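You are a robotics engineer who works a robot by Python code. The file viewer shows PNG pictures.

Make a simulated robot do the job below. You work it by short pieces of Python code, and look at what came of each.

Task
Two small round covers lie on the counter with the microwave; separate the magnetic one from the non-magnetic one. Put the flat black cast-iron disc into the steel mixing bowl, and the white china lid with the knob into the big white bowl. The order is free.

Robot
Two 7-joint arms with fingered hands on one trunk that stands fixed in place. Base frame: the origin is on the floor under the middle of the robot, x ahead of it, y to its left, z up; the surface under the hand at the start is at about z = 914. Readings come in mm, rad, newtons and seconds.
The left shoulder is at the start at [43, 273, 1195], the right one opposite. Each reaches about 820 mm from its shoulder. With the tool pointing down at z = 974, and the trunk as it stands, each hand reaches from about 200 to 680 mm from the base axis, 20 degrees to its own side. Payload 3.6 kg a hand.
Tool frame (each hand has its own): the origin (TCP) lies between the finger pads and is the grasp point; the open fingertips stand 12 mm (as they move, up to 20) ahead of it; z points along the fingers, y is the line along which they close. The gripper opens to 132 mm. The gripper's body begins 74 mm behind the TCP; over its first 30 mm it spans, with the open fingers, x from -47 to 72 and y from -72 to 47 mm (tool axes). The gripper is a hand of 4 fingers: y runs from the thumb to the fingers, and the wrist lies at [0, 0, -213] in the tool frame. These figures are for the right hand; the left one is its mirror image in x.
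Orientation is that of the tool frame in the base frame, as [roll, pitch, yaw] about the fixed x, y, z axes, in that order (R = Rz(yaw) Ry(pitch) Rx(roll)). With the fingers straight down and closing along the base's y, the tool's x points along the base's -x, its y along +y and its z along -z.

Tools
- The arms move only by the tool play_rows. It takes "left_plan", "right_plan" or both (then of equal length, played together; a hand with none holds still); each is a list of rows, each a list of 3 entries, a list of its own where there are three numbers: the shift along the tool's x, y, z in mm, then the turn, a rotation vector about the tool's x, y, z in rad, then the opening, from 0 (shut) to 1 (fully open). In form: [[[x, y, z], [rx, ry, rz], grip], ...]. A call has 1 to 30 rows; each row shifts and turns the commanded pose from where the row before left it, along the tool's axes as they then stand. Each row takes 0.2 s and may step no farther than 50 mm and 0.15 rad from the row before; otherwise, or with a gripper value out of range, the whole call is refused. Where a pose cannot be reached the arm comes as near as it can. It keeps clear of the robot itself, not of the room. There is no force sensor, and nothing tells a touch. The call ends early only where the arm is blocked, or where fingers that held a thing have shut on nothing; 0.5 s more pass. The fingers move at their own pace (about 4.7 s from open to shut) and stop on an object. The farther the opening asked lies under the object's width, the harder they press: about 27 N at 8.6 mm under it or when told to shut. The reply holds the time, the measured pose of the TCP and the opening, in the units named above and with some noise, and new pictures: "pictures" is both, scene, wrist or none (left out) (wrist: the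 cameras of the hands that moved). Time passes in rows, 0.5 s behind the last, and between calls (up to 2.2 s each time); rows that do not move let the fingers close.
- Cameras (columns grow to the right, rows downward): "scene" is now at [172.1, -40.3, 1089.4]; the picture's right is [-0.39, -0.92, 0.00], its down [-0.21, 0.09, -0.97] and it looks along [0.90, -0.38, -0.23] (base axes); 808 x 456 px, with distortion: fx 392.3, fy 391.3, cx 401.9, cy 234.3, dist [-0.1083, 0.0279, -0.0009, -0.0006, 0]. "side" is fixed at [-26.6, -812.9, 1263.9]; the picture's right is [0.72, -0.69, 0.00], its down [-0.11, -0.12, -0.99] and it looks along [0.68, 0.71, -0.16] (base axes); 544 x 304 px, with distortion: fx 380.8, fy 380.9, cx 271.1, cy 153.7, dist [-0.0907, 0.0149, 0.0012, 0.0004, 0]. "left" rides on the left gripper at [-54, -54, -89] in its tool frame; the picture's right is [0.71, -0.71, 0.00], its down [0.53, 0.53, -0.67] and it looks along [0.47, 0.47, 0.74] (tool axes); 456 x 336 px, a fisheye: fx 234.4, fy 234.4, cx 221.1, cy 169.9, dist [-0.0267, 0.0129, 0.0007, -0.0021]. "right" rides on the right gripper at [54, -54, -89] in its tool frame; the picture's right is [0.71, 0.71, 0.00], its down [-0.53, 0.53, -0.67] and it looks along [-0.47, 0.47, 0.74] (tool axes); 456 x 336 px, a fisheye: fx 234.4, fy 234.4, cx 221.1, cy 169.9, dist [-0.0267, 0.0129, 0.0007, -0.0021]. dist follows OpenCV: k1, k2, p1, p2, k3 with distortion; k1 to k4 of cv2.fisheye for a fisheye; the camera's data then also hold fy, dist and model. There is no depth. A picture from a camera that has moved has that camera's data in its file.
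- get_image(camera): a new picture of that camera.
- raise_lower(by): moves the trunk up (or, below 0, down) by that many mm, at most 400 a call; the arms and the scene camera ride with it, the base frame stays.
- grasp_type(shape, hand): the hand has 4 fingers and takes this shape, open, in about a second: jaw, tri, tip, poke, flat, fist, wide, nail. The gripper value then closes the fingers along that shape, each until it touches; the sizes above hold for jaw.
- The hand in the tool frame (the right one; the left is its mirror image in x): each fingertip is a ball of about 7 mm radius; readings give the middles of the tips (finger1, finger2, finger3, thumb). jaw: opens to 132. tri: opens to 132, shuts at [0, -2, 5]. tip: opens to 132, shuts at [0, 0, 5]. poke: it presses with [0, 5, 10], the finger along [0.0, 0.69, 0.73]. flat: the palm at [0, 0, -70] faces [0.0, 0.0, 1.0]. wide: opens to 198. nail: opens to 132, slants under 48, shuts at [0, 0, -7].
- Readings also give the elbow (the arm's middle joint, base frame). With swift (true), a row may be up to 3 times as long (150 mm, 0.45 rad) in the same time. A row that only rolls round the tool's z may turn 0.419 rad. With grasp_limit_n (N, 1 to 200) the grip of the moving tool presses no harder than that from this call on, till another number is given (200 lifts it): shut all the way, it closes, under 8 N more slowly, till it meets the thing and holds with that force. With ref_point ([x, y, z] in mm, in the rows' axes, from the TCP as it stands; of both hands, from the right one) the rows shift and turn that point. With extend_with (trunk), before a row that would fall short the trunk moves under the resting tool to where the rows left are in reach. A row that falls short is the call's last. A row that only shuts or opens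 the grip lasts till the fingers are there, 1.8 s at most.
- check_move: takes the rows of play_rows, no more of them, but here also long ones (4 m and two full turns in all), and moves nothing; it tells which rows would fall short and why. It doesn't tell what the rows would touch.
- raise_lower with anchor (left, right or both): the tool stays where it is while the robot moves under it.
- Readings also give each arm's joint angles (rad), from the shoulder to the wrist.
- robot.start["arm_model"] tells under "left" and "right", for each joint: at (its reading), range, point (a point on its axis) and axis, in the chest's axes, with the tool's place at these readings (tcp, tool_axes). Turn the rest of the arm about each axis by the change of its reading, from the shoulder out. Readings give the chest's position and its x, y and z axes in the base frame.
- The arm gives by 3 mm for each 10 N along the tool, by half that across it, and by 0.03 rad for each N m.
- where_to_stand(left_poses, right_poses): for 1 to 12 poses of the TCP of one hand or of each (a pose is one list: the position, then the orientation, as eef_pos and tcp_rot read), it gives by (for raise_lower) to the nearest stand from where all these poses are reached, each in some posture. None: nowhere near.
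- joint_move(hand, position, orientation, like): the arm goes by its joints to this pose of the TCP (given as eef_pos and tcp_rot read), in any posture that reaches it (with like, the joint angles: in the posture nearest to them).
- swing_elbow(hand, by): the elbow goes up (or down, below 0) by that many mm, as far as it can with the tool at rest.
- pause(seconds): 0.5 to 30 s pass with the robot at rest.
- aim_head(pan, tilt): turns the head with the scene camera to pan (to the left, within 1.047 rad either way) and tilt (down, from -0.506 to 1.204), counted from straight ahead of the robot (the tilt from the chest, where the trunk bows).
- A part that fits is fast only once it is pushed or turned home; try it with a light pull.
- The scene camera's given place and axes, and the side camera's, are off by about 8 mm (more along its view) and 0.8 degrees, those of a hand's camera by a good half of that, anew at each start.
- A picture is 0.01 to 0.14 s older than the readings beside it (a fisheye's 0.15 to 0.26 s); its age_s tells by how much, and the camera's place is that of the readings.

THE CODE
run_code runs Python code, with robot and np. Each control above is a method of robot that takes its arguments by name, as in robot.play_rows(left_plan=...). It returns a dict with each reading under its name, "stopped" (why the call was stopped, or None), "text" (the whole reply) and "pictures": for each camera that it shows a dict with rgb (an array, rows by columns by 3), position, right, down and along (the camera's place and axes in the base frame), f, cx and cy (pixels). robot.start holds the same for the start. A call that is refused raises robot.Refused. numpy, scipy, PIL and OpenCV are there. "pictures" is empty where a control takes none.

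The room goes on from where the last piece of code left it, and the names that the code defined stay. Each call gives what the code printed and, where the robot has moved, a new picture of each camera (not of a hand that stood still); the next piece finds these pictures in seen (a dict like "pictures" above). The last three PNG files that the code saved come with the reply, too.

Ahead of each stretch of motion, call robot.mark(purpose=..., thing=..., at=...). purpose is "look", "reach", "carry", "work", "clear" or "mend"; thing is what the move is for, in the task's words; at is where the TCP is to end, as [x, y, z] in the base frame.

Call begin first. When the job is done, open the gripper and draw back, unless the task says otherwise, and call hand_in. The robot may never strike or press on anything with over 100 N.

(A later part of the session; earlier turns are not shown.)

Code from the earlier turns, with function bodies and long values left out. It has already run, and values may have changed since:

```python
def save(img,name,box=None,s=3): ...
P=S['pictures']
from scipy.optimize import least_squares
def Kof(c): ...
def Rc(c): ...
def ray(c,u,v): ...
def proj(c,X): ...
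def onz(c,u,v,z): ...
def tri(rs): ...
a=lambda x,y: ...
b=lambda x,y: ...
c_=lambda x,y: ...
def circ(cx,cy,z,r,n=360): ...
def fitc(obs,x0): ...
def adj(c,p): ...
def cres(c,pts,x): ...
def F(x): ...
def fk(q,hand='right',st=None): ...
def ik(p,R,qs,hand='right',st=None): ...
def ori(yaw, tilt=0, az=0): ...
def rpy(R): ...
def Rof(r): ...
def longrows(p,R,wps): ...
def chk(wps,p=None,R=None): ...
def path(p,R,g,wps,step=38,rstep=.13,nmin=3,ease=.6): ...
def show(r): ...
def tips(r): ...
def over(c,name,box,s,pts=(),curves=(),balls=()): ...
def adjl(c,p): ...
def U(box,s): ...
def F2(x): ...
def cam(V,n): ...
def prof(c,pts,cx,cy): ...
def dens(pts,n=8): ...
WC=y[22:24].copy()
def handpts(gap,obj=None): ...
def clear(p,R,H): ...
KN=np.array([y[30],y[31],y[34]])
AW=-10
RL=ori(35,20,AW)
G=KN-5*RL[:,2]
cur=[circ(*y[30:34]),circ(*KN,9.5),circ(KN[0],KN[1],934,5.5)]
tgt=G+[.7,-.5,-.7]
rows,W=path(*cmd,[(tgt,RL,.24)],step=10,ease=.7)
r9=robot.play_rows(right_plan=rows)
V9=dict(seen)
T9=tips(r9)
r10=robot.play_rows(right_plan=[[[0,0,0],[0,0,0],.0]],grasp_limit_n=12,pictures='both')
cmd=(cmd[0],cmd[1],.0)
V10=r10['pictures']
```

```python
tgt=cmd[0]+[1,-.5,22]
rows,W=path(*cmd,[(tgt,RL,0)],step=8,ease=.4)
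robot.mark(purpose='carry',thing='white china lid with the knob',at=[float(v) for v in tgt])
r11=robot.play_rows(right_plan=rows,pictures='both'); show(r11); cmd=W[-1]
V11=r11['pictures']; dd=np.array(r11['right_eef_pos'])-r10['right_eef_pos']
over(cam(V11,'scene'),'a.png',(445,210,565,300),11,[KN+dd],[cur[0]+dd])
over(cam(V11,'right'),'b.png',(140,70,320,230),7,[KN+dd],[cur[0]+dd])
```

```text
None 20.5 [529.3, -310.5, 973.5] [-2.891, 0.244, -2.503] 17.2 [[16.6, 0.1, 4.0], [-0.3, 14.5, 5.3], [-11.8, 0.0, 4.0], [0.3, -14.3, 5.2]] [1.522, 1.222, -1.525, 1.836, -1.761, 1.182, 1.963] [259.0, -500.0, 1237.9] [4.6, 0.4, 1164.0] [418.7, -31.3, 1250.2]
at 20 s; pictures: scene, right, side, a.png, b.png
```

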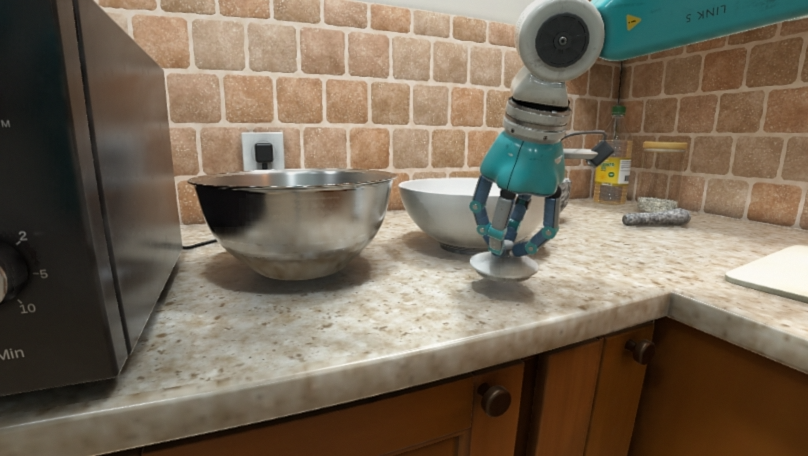

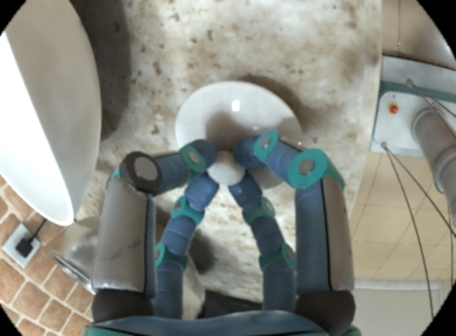

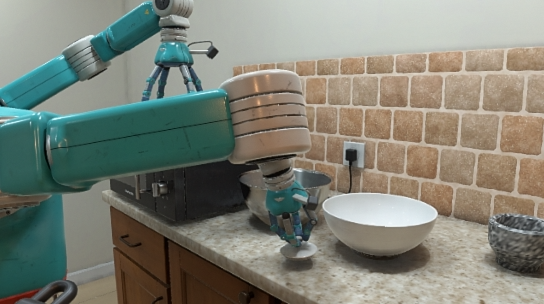

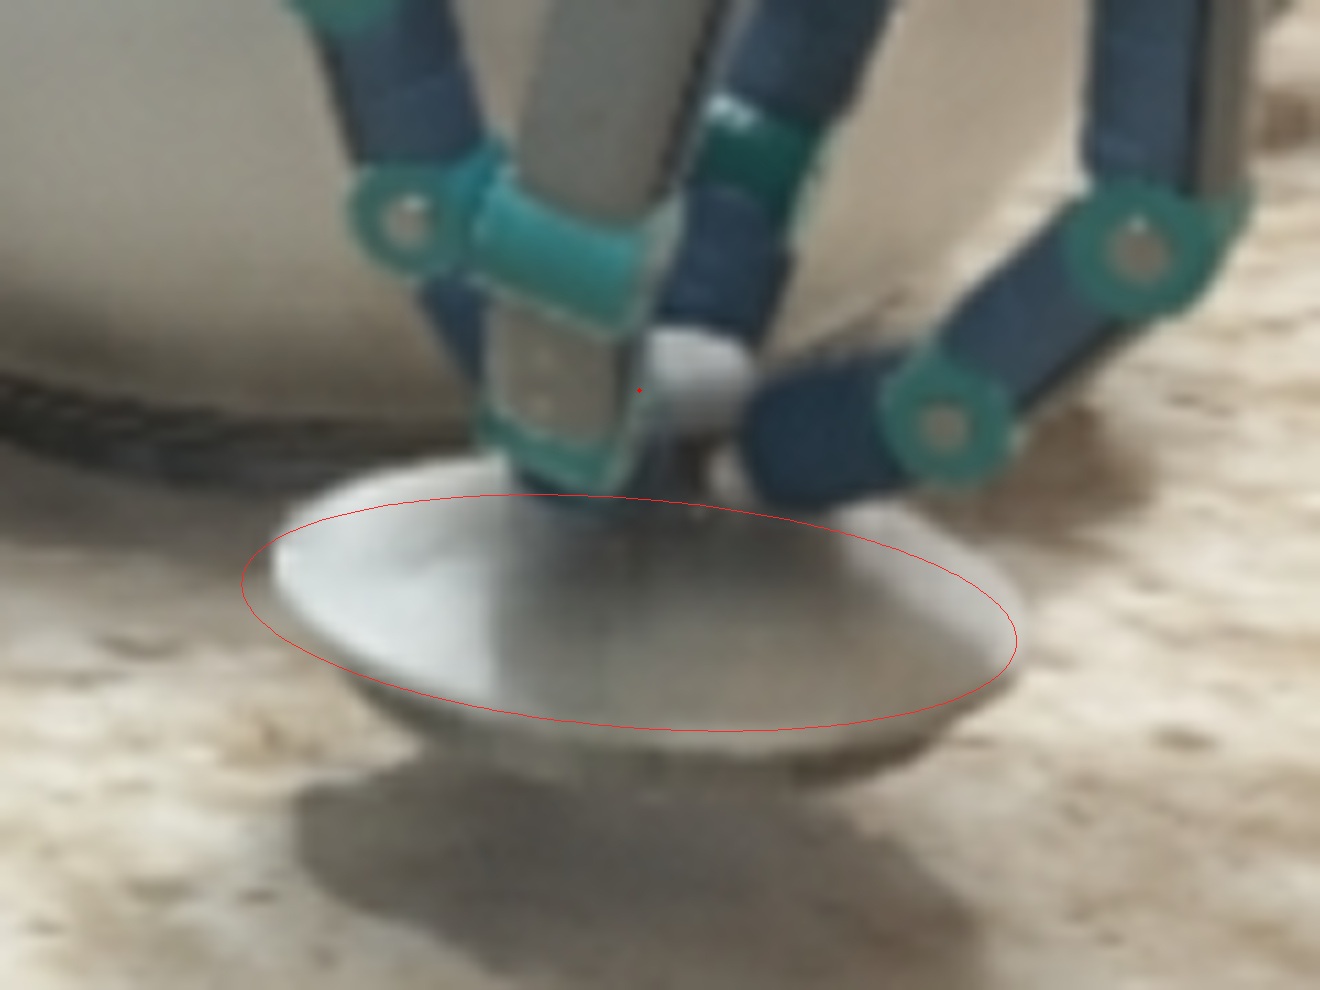

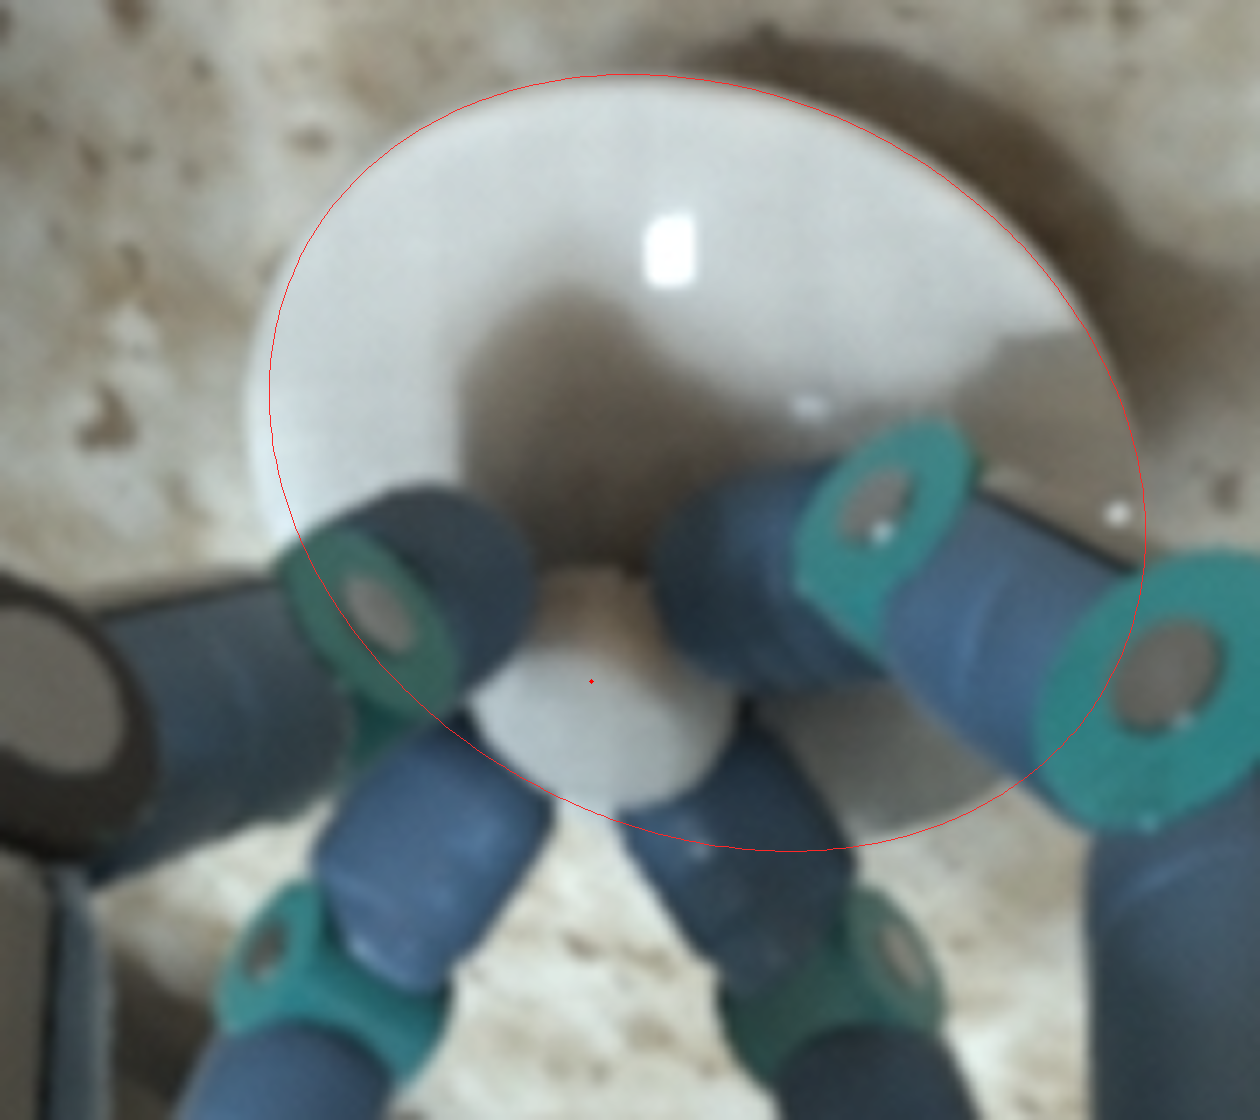

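```python
fin=np.array([703,-390.5,980])
wp=[([532,-313,1045],RL,0),([565,-328,1082],RL,0),([630,-357,1086],RL,0),([682,-381,1058],ori(35,21,AW),0),([700,-389,1010],ori(35,21,AW),0),(fin,ori(35,20.5,AW),0)]
rows,W=path(*cmd,wp,step=25,ease=.7)
H=handpts(18); Lp=np.vstack([circ(0,0,-30,42,24),circ(0,0,-40,35,24)])@RL; H=np.vstack([H,np.c_[Lp,np.ones(len(Lp))]])
print([ (float(clear(w[0],w[1],H)[2])) for w in W])
t=robot.check_move(right_plan=rows+longrows(W[-1][0],W[-1][1],[([703,-390.5,960],RL,0)]))['text'];print(len(rows),t)
if t.startswith('every') and min(clear(w[0],w[1],H)[2] for w in W[:-2])>15:
    robot.mark(purpose='carry',thing='white china lid with the knob',at=[float(v) for v in fin])
    r12=robot.play_rows(right_plan=rows,pictures='both'); show(r12); cmd=W[-1]
    V12=r12['pictures']
    over(cam(V12,'right'),'a.png',(100,0,380,240),5,[],[circ(*WC,925,59)])
```

```text
[42.2, 39.8, 33.1, 29.1, 27.3, 26.2, 29.7, 31.5, 32.3, 40.2, 51.3, 60.7, 54.0, 37.2, 23.5, 14.4]
16 every row is in reach
right fingertips at the last pose, as now bent (base frame): [[691.0, -400.0, 953.0], [697.0, -379.0, 952.0], [713.0, -383.0, 960.0], [712.0, -401.0, 959.0]]
None 24.2 [703.1, -390.7, 980.5] [-2.878, 0.253, -2.498] 16.9 [[16.6, 0.1, 4.0], [-0.3, 14.5, 5.3], [-11.7, -0.2, 4.6], [0.3, -14.3, 5.2]] [1.501, 0.756, -1.428, 0.604, -1.527, 1.173, 1.129] [337.0, -388.3, 1190.3] [6.0, -0.1, 1163.2] [418.7, -31.3, 1250.2]
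at 24 s; pictures: scene, right, side, a.png
```

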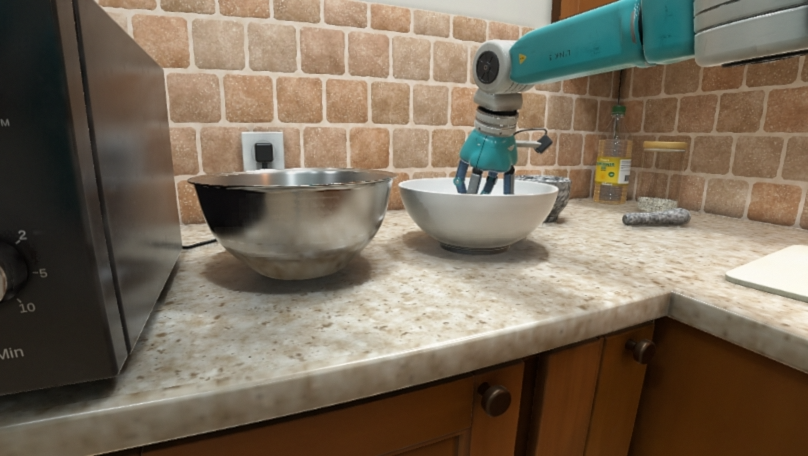

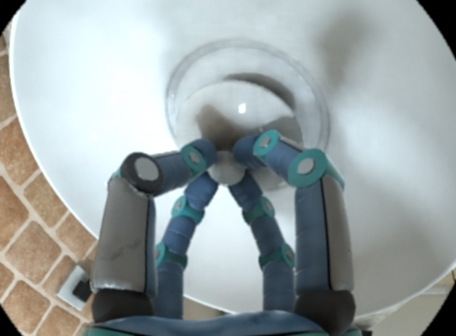

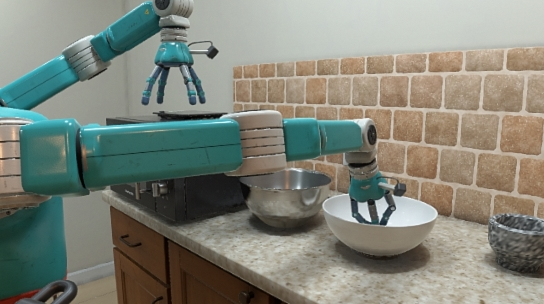

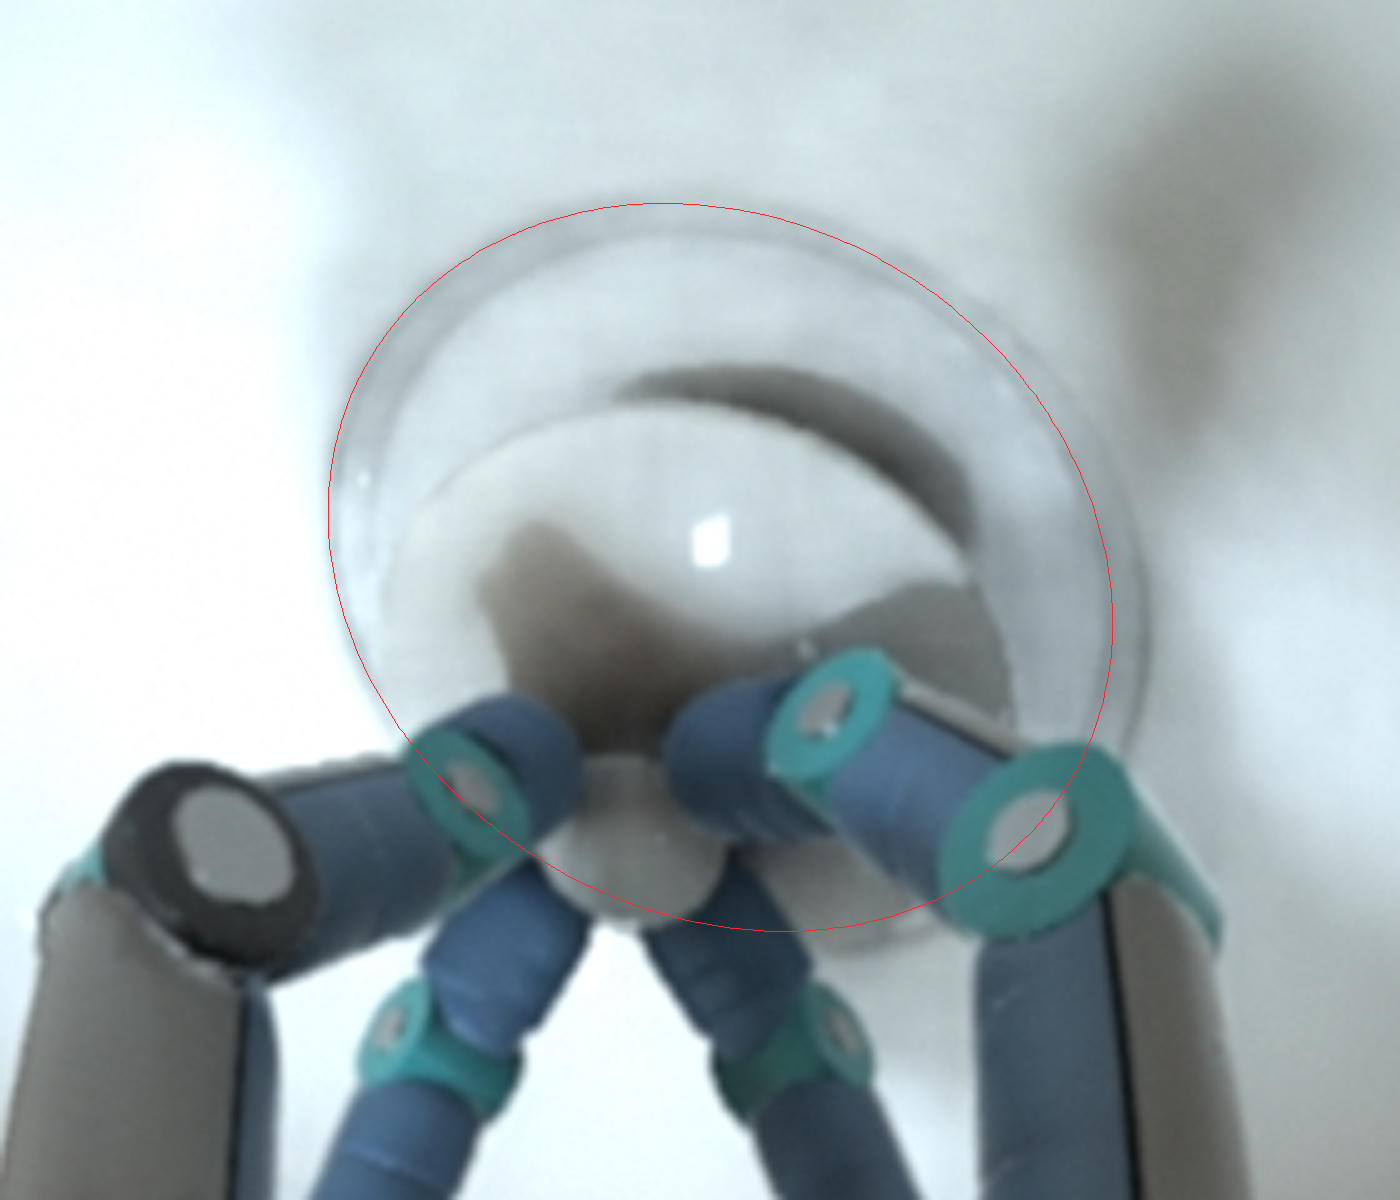

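```python
e1=U((100,0),5); c12=cam(V12,'right'); c0=cam(P,'right')
outer=[e1(*p) for p in [(328,520),(370,355),(500,238),(660,200),(850,232),(1000,320),(1105,450),(1152,620),(1135,750),(880,953),(360,675)]]
inner=[e1(*p) for p in [(378,520),(420,385),(540,272),(690,238),(850,268),(1000,380),(1108,600)]]
o0=[c_(*p) for p in [(475,515),(510,517),(550,500),(578,465),(586,430),(578,400)]]
rim=[(9,60),(12,100),(25,150),(60,200),(90,230),(215,309),(240,313),(380,296),(420,285)]
f=lambda v:np.r_[cres(c12,outer,v[:4]),cres(c0,o0,v[:4]),cres(c12,inner,[v[0],v[1],v[4],v[5]]),(v[:2]-WC)/2]
r=least_squares(f,[711,-391,926,60,923,54]);print(r.x,r.fun)
over(cam(V12,'scene'),'a.png',(410,215,540,270),10,[],[circ(*r.x[:2],914.5,60),circ(*r.x[:2],922,60)])
```

```text
[ 706.77 -391.89  931.1    59.61  925.55   53.54] [-0.41  0.61  0.43 -0.33 -0.48  0.01  0.2  -0.01  0.52  0.03 -0.03 -0.4
 -0.27 -0.89 -0.76  0.12  0.07  0.21 -0.63  0.08  0.13  0.45 -0.92  0.68
 -2.27 -0.27]
at 24 s; pictures: a.png
```

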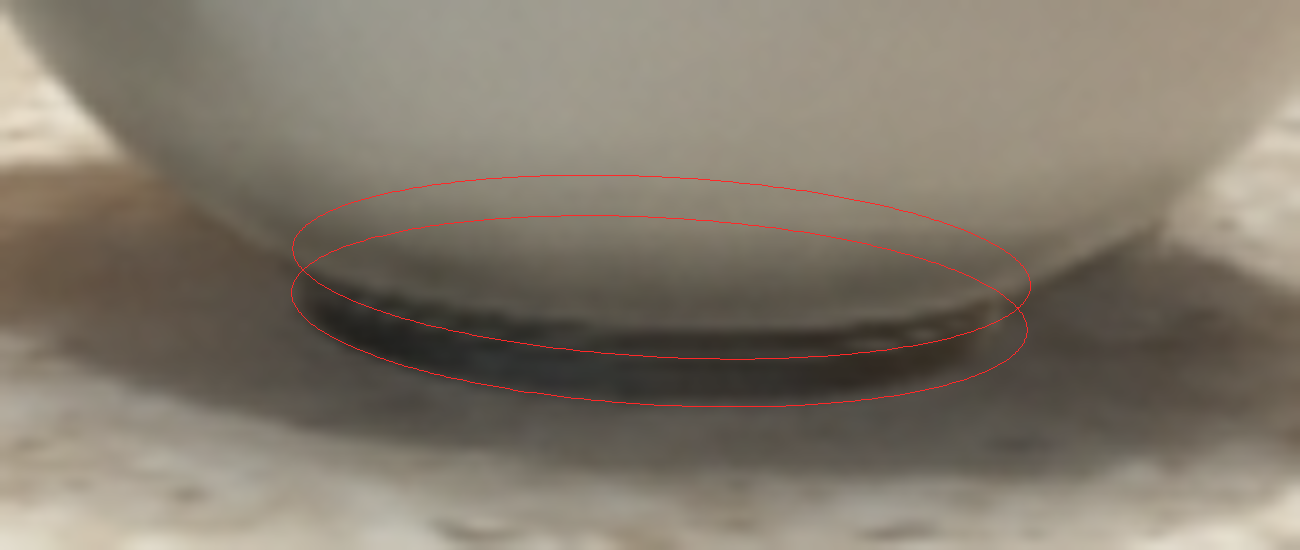

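```python
tgt=[703,-390.5,961.5]
rows,W=path(*cmd,[(tgt,RL,0)],step=6,ease=.7)
robot.mark(purpose='carry',thing='white china lid with the knob',at=tgt)
r13=robot.play_rows(right_plan=rows,pictures='both'); show(r13); cmd=W[-1]
V13=r13['pictures']; v=r.x
over(cam(V13,'right'),'a.png',(100,0,380,240),5,[],[circ(*v[:4]),circ(v[0],v[1],v[4],v[5])])
```

```text
None 25.5 [701.8, -388.9, 960.4] [-2.886, 0.247, -2.501] 16.9 [[16.6, 0.1, 4.0], [-0.3, 14.5, 5.3], [-11.7, -0.2, 4.6], [0.3, -14.3, 5.2]] [1.473, 0.733, -1.428, 0.576, -1.524, 1.15, 1.117] [339.5, -384.7, 1182.2] [6.0, -0.1, 1163.2] [418.7, -31.3, 1250.2]
at 25 s; pictures: scene, right, side, a.png
```

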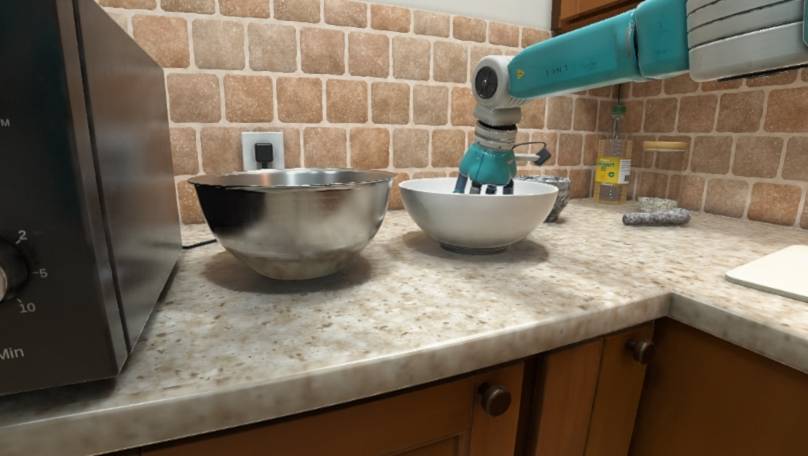

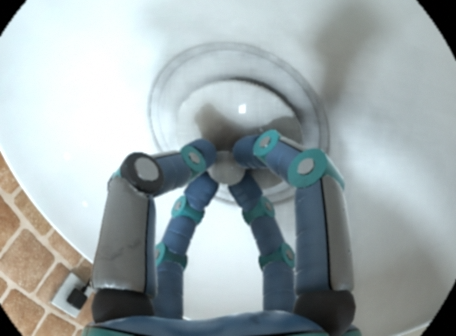

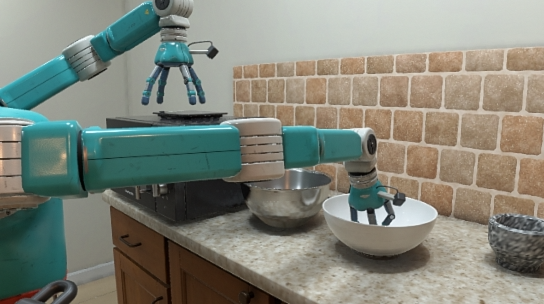

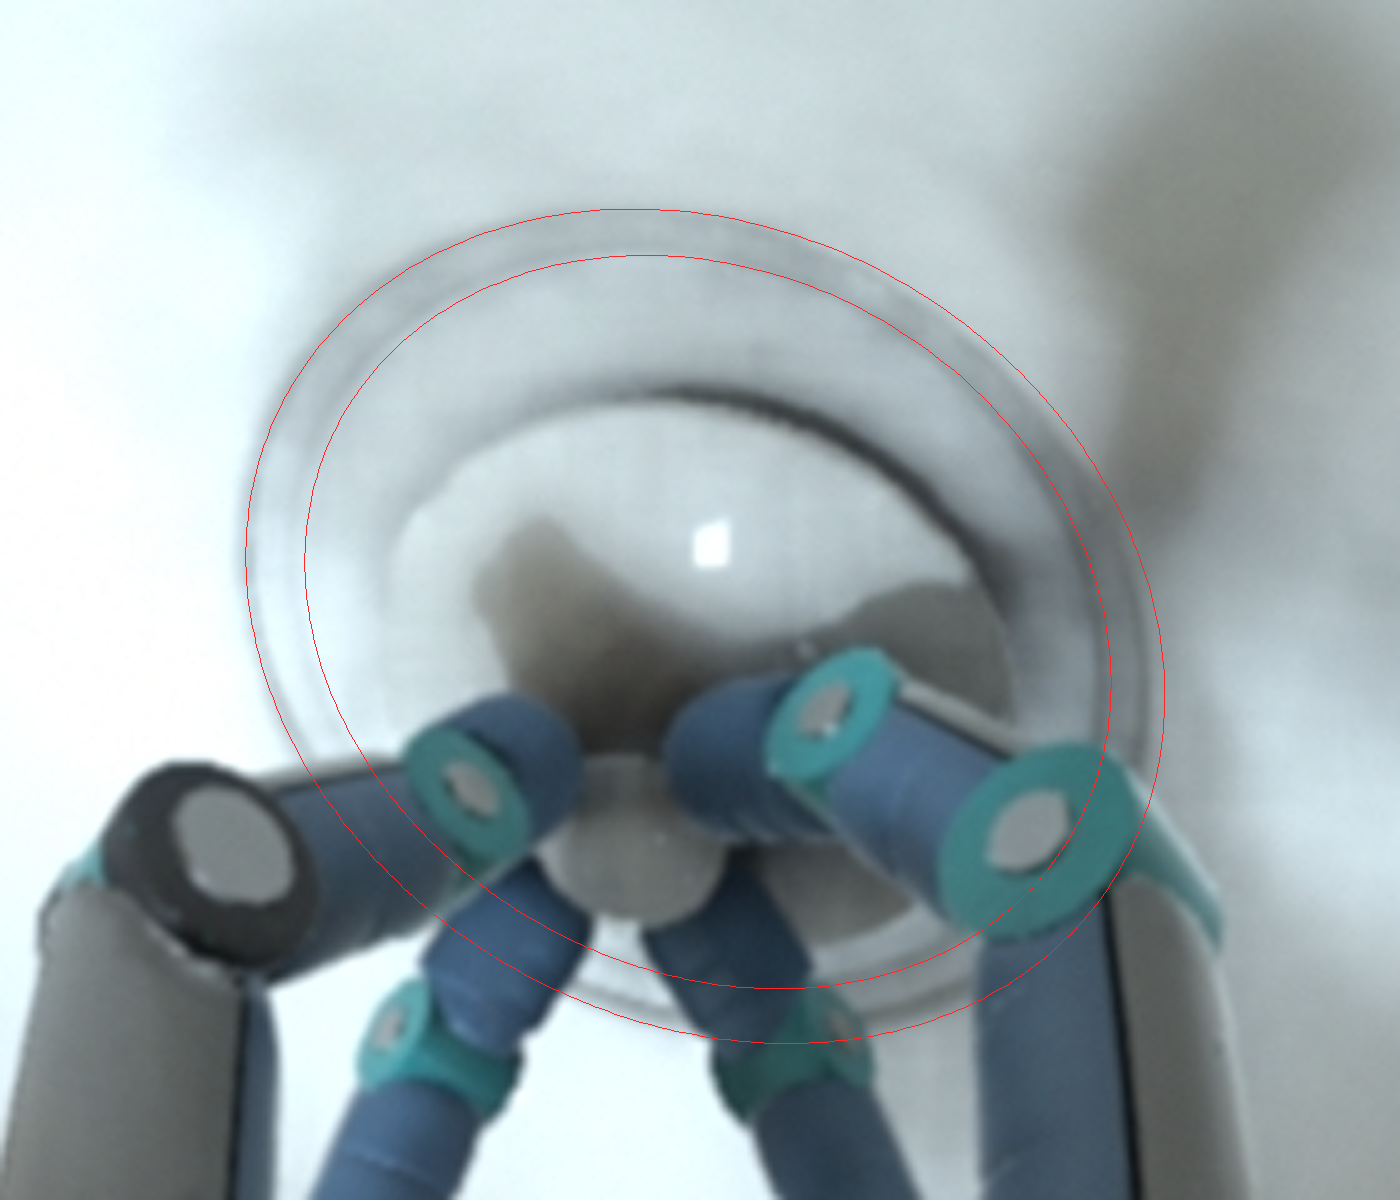

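```python
tgt=[703,-390.5,958]
rows,W=path(*cmd,[(tgt,RL,0)],step=6,ease=.3,nmin=2)
robot.mark(purpose='carry',thing='white china lid with the knob',at=tgt)
r14=robot.play_rows(right_plan=rows,pictures='wrist'); show(r14); cmd=W[-1]
save(r14['pictures']['right']['rgb'],'a.png',(100,0,380,240),5)
```

```text
None 26.4 [701.7, -389.6, 959.3] [-2.887, 0.249, -2.501] 16.8 [[16.6, 0.1, 4.0], [-0.3, 14.5, 5.3], [-11.7, -0.2, 4.6], [0.3, -14.3, 5.2]] [1.47, 0.73, -1.428, 0.571, -1.524, 1.148, 1.114] [339.8, -385.5, 1181.3] [6.0, -0.0, 1163.2] [418.7, -31.2, 1250.2]
at 26 s; pictures: scene, side, a.png
```

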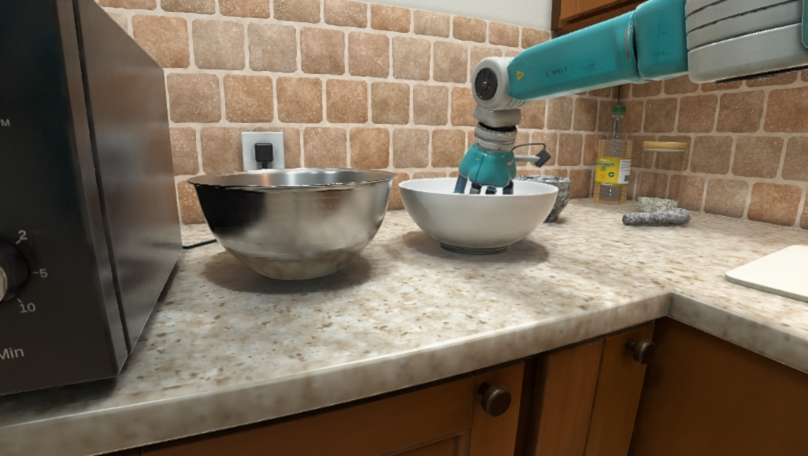

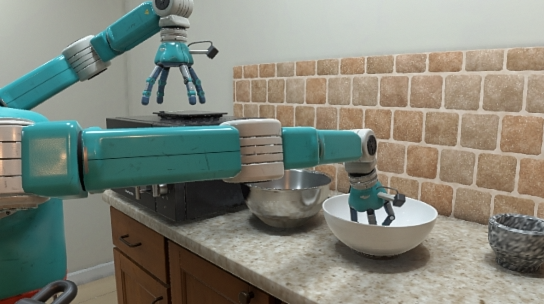

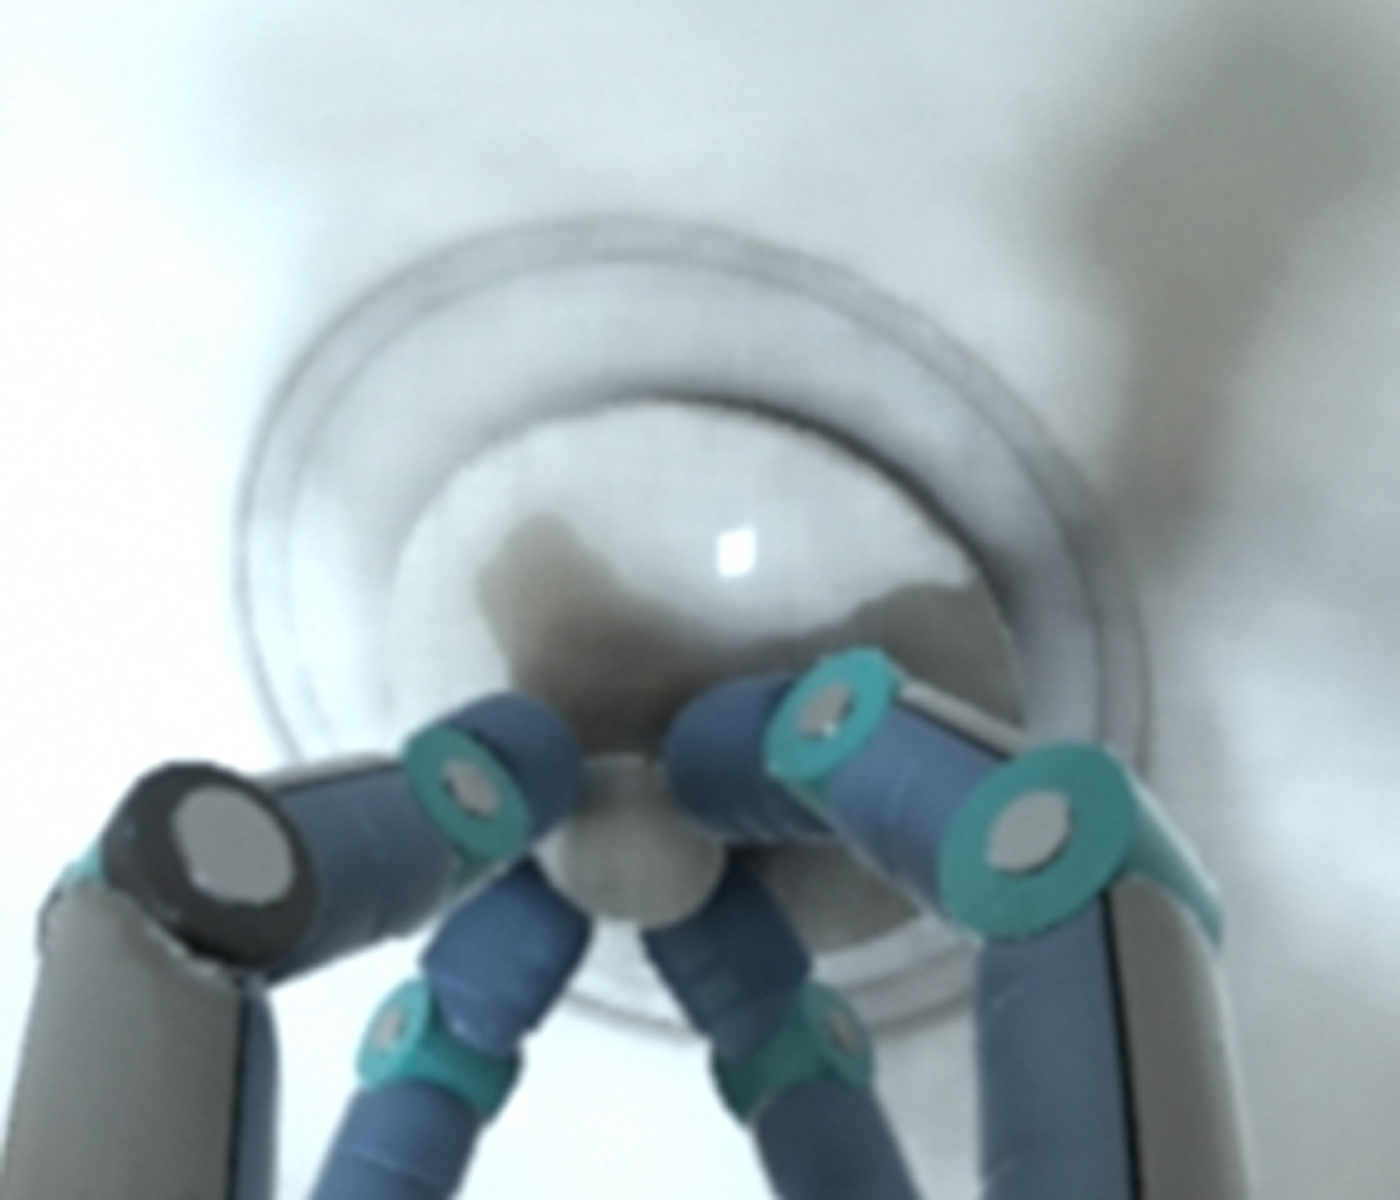

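```python
tgt=[635,-345,1170]
robot.mark(purpose='clear',thing='white china lid with the knob',at=tgt)
r15=robot.play_rows(right_plan=[[[0,0,0],[0,0,0],.34]],pictures='wrist'); show(r15); cmd=(cmd[0],cmd[1],.34)
save(r15['pictures']['right']['rgb'],'a.png',(100,0,380,240),3)
rows,W=path(*cmd,[([697,-389,1015],RL,.45),([675,-378,1095],RL,.58),(tgt,ori(35,18,AW),.72)],step=30,ease=.8)
t=robot.check_move(right_plan=rows)['text'];print(t)
if t.startswith('every') and r15['right_finger_gap']>38:
    r16=robot.play_rows(right_plan=rows); show(r16); cmd=W[-1]
```

```text
None 27.7 [703.7, -390.9, 959.6] [-2.887, 0.249, -2.501] 42.8 [[28.8, -0.2, 5.3], [-0.4, 28.7, 4.6], [-28.8, -0.3, 5.0], [0.2, -28.3, 6.5]] [1.468, 0.726, -1.426, 0.565, -1.524, 1.147, 1.112] [340.2, -383.6, 1182.1] [6.0, -0.1, 1163.2] [418.7, -31.3, 1250.2]
every row is in reach
right fingertips at the last pose, as now bent (base frame): [[614.0, -361.0, 1159.0], [621.0, -321.0, 1160.0], [659.0, -328.0, 1172.0], [652.0, -368.0, 1171.0]]
None 30.0 [636.7, -343.8, 1169.9] [-2.915, 0.219, -2.505] 93.4 [[54.5, -0.2, 5.3], [0.4, 52.7, 5.5], [-54.1, 0.5, 4.8], [-0.6, -53.8, 5.0]] [1.813, 0.956, -1.393, 0.955, -1.485, 1.553, 1.344] [303.1, -416.9, 1295.9] [6.0, -0.1, 1163.2] [418.8, -31.3, 1250.1]
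at 30 s; pictures: scene, right, side, a.png
```

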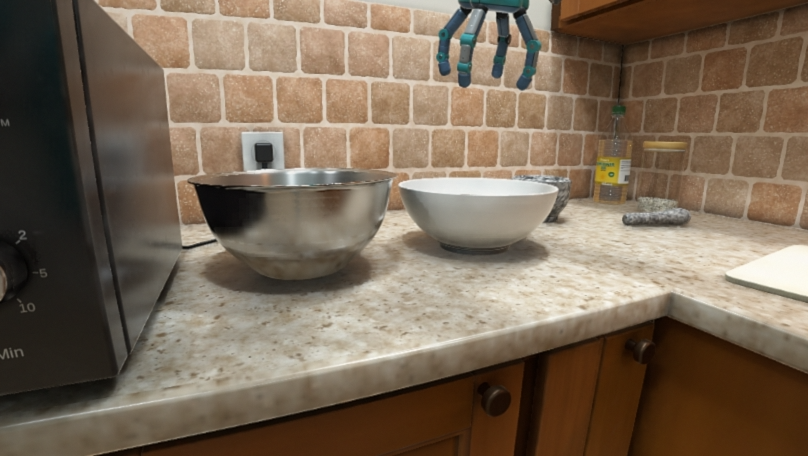

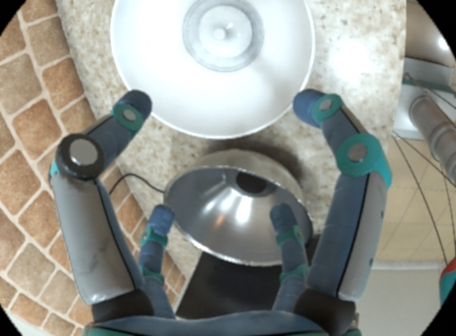

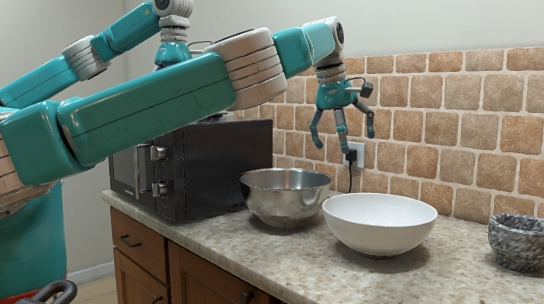

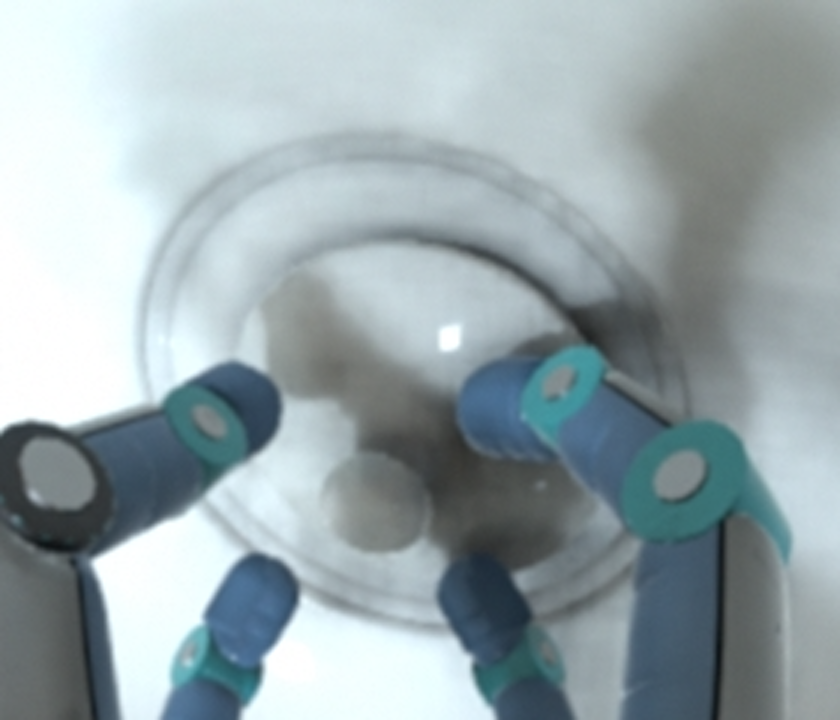

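Request:
hand_in()

```text
Handed in.
```

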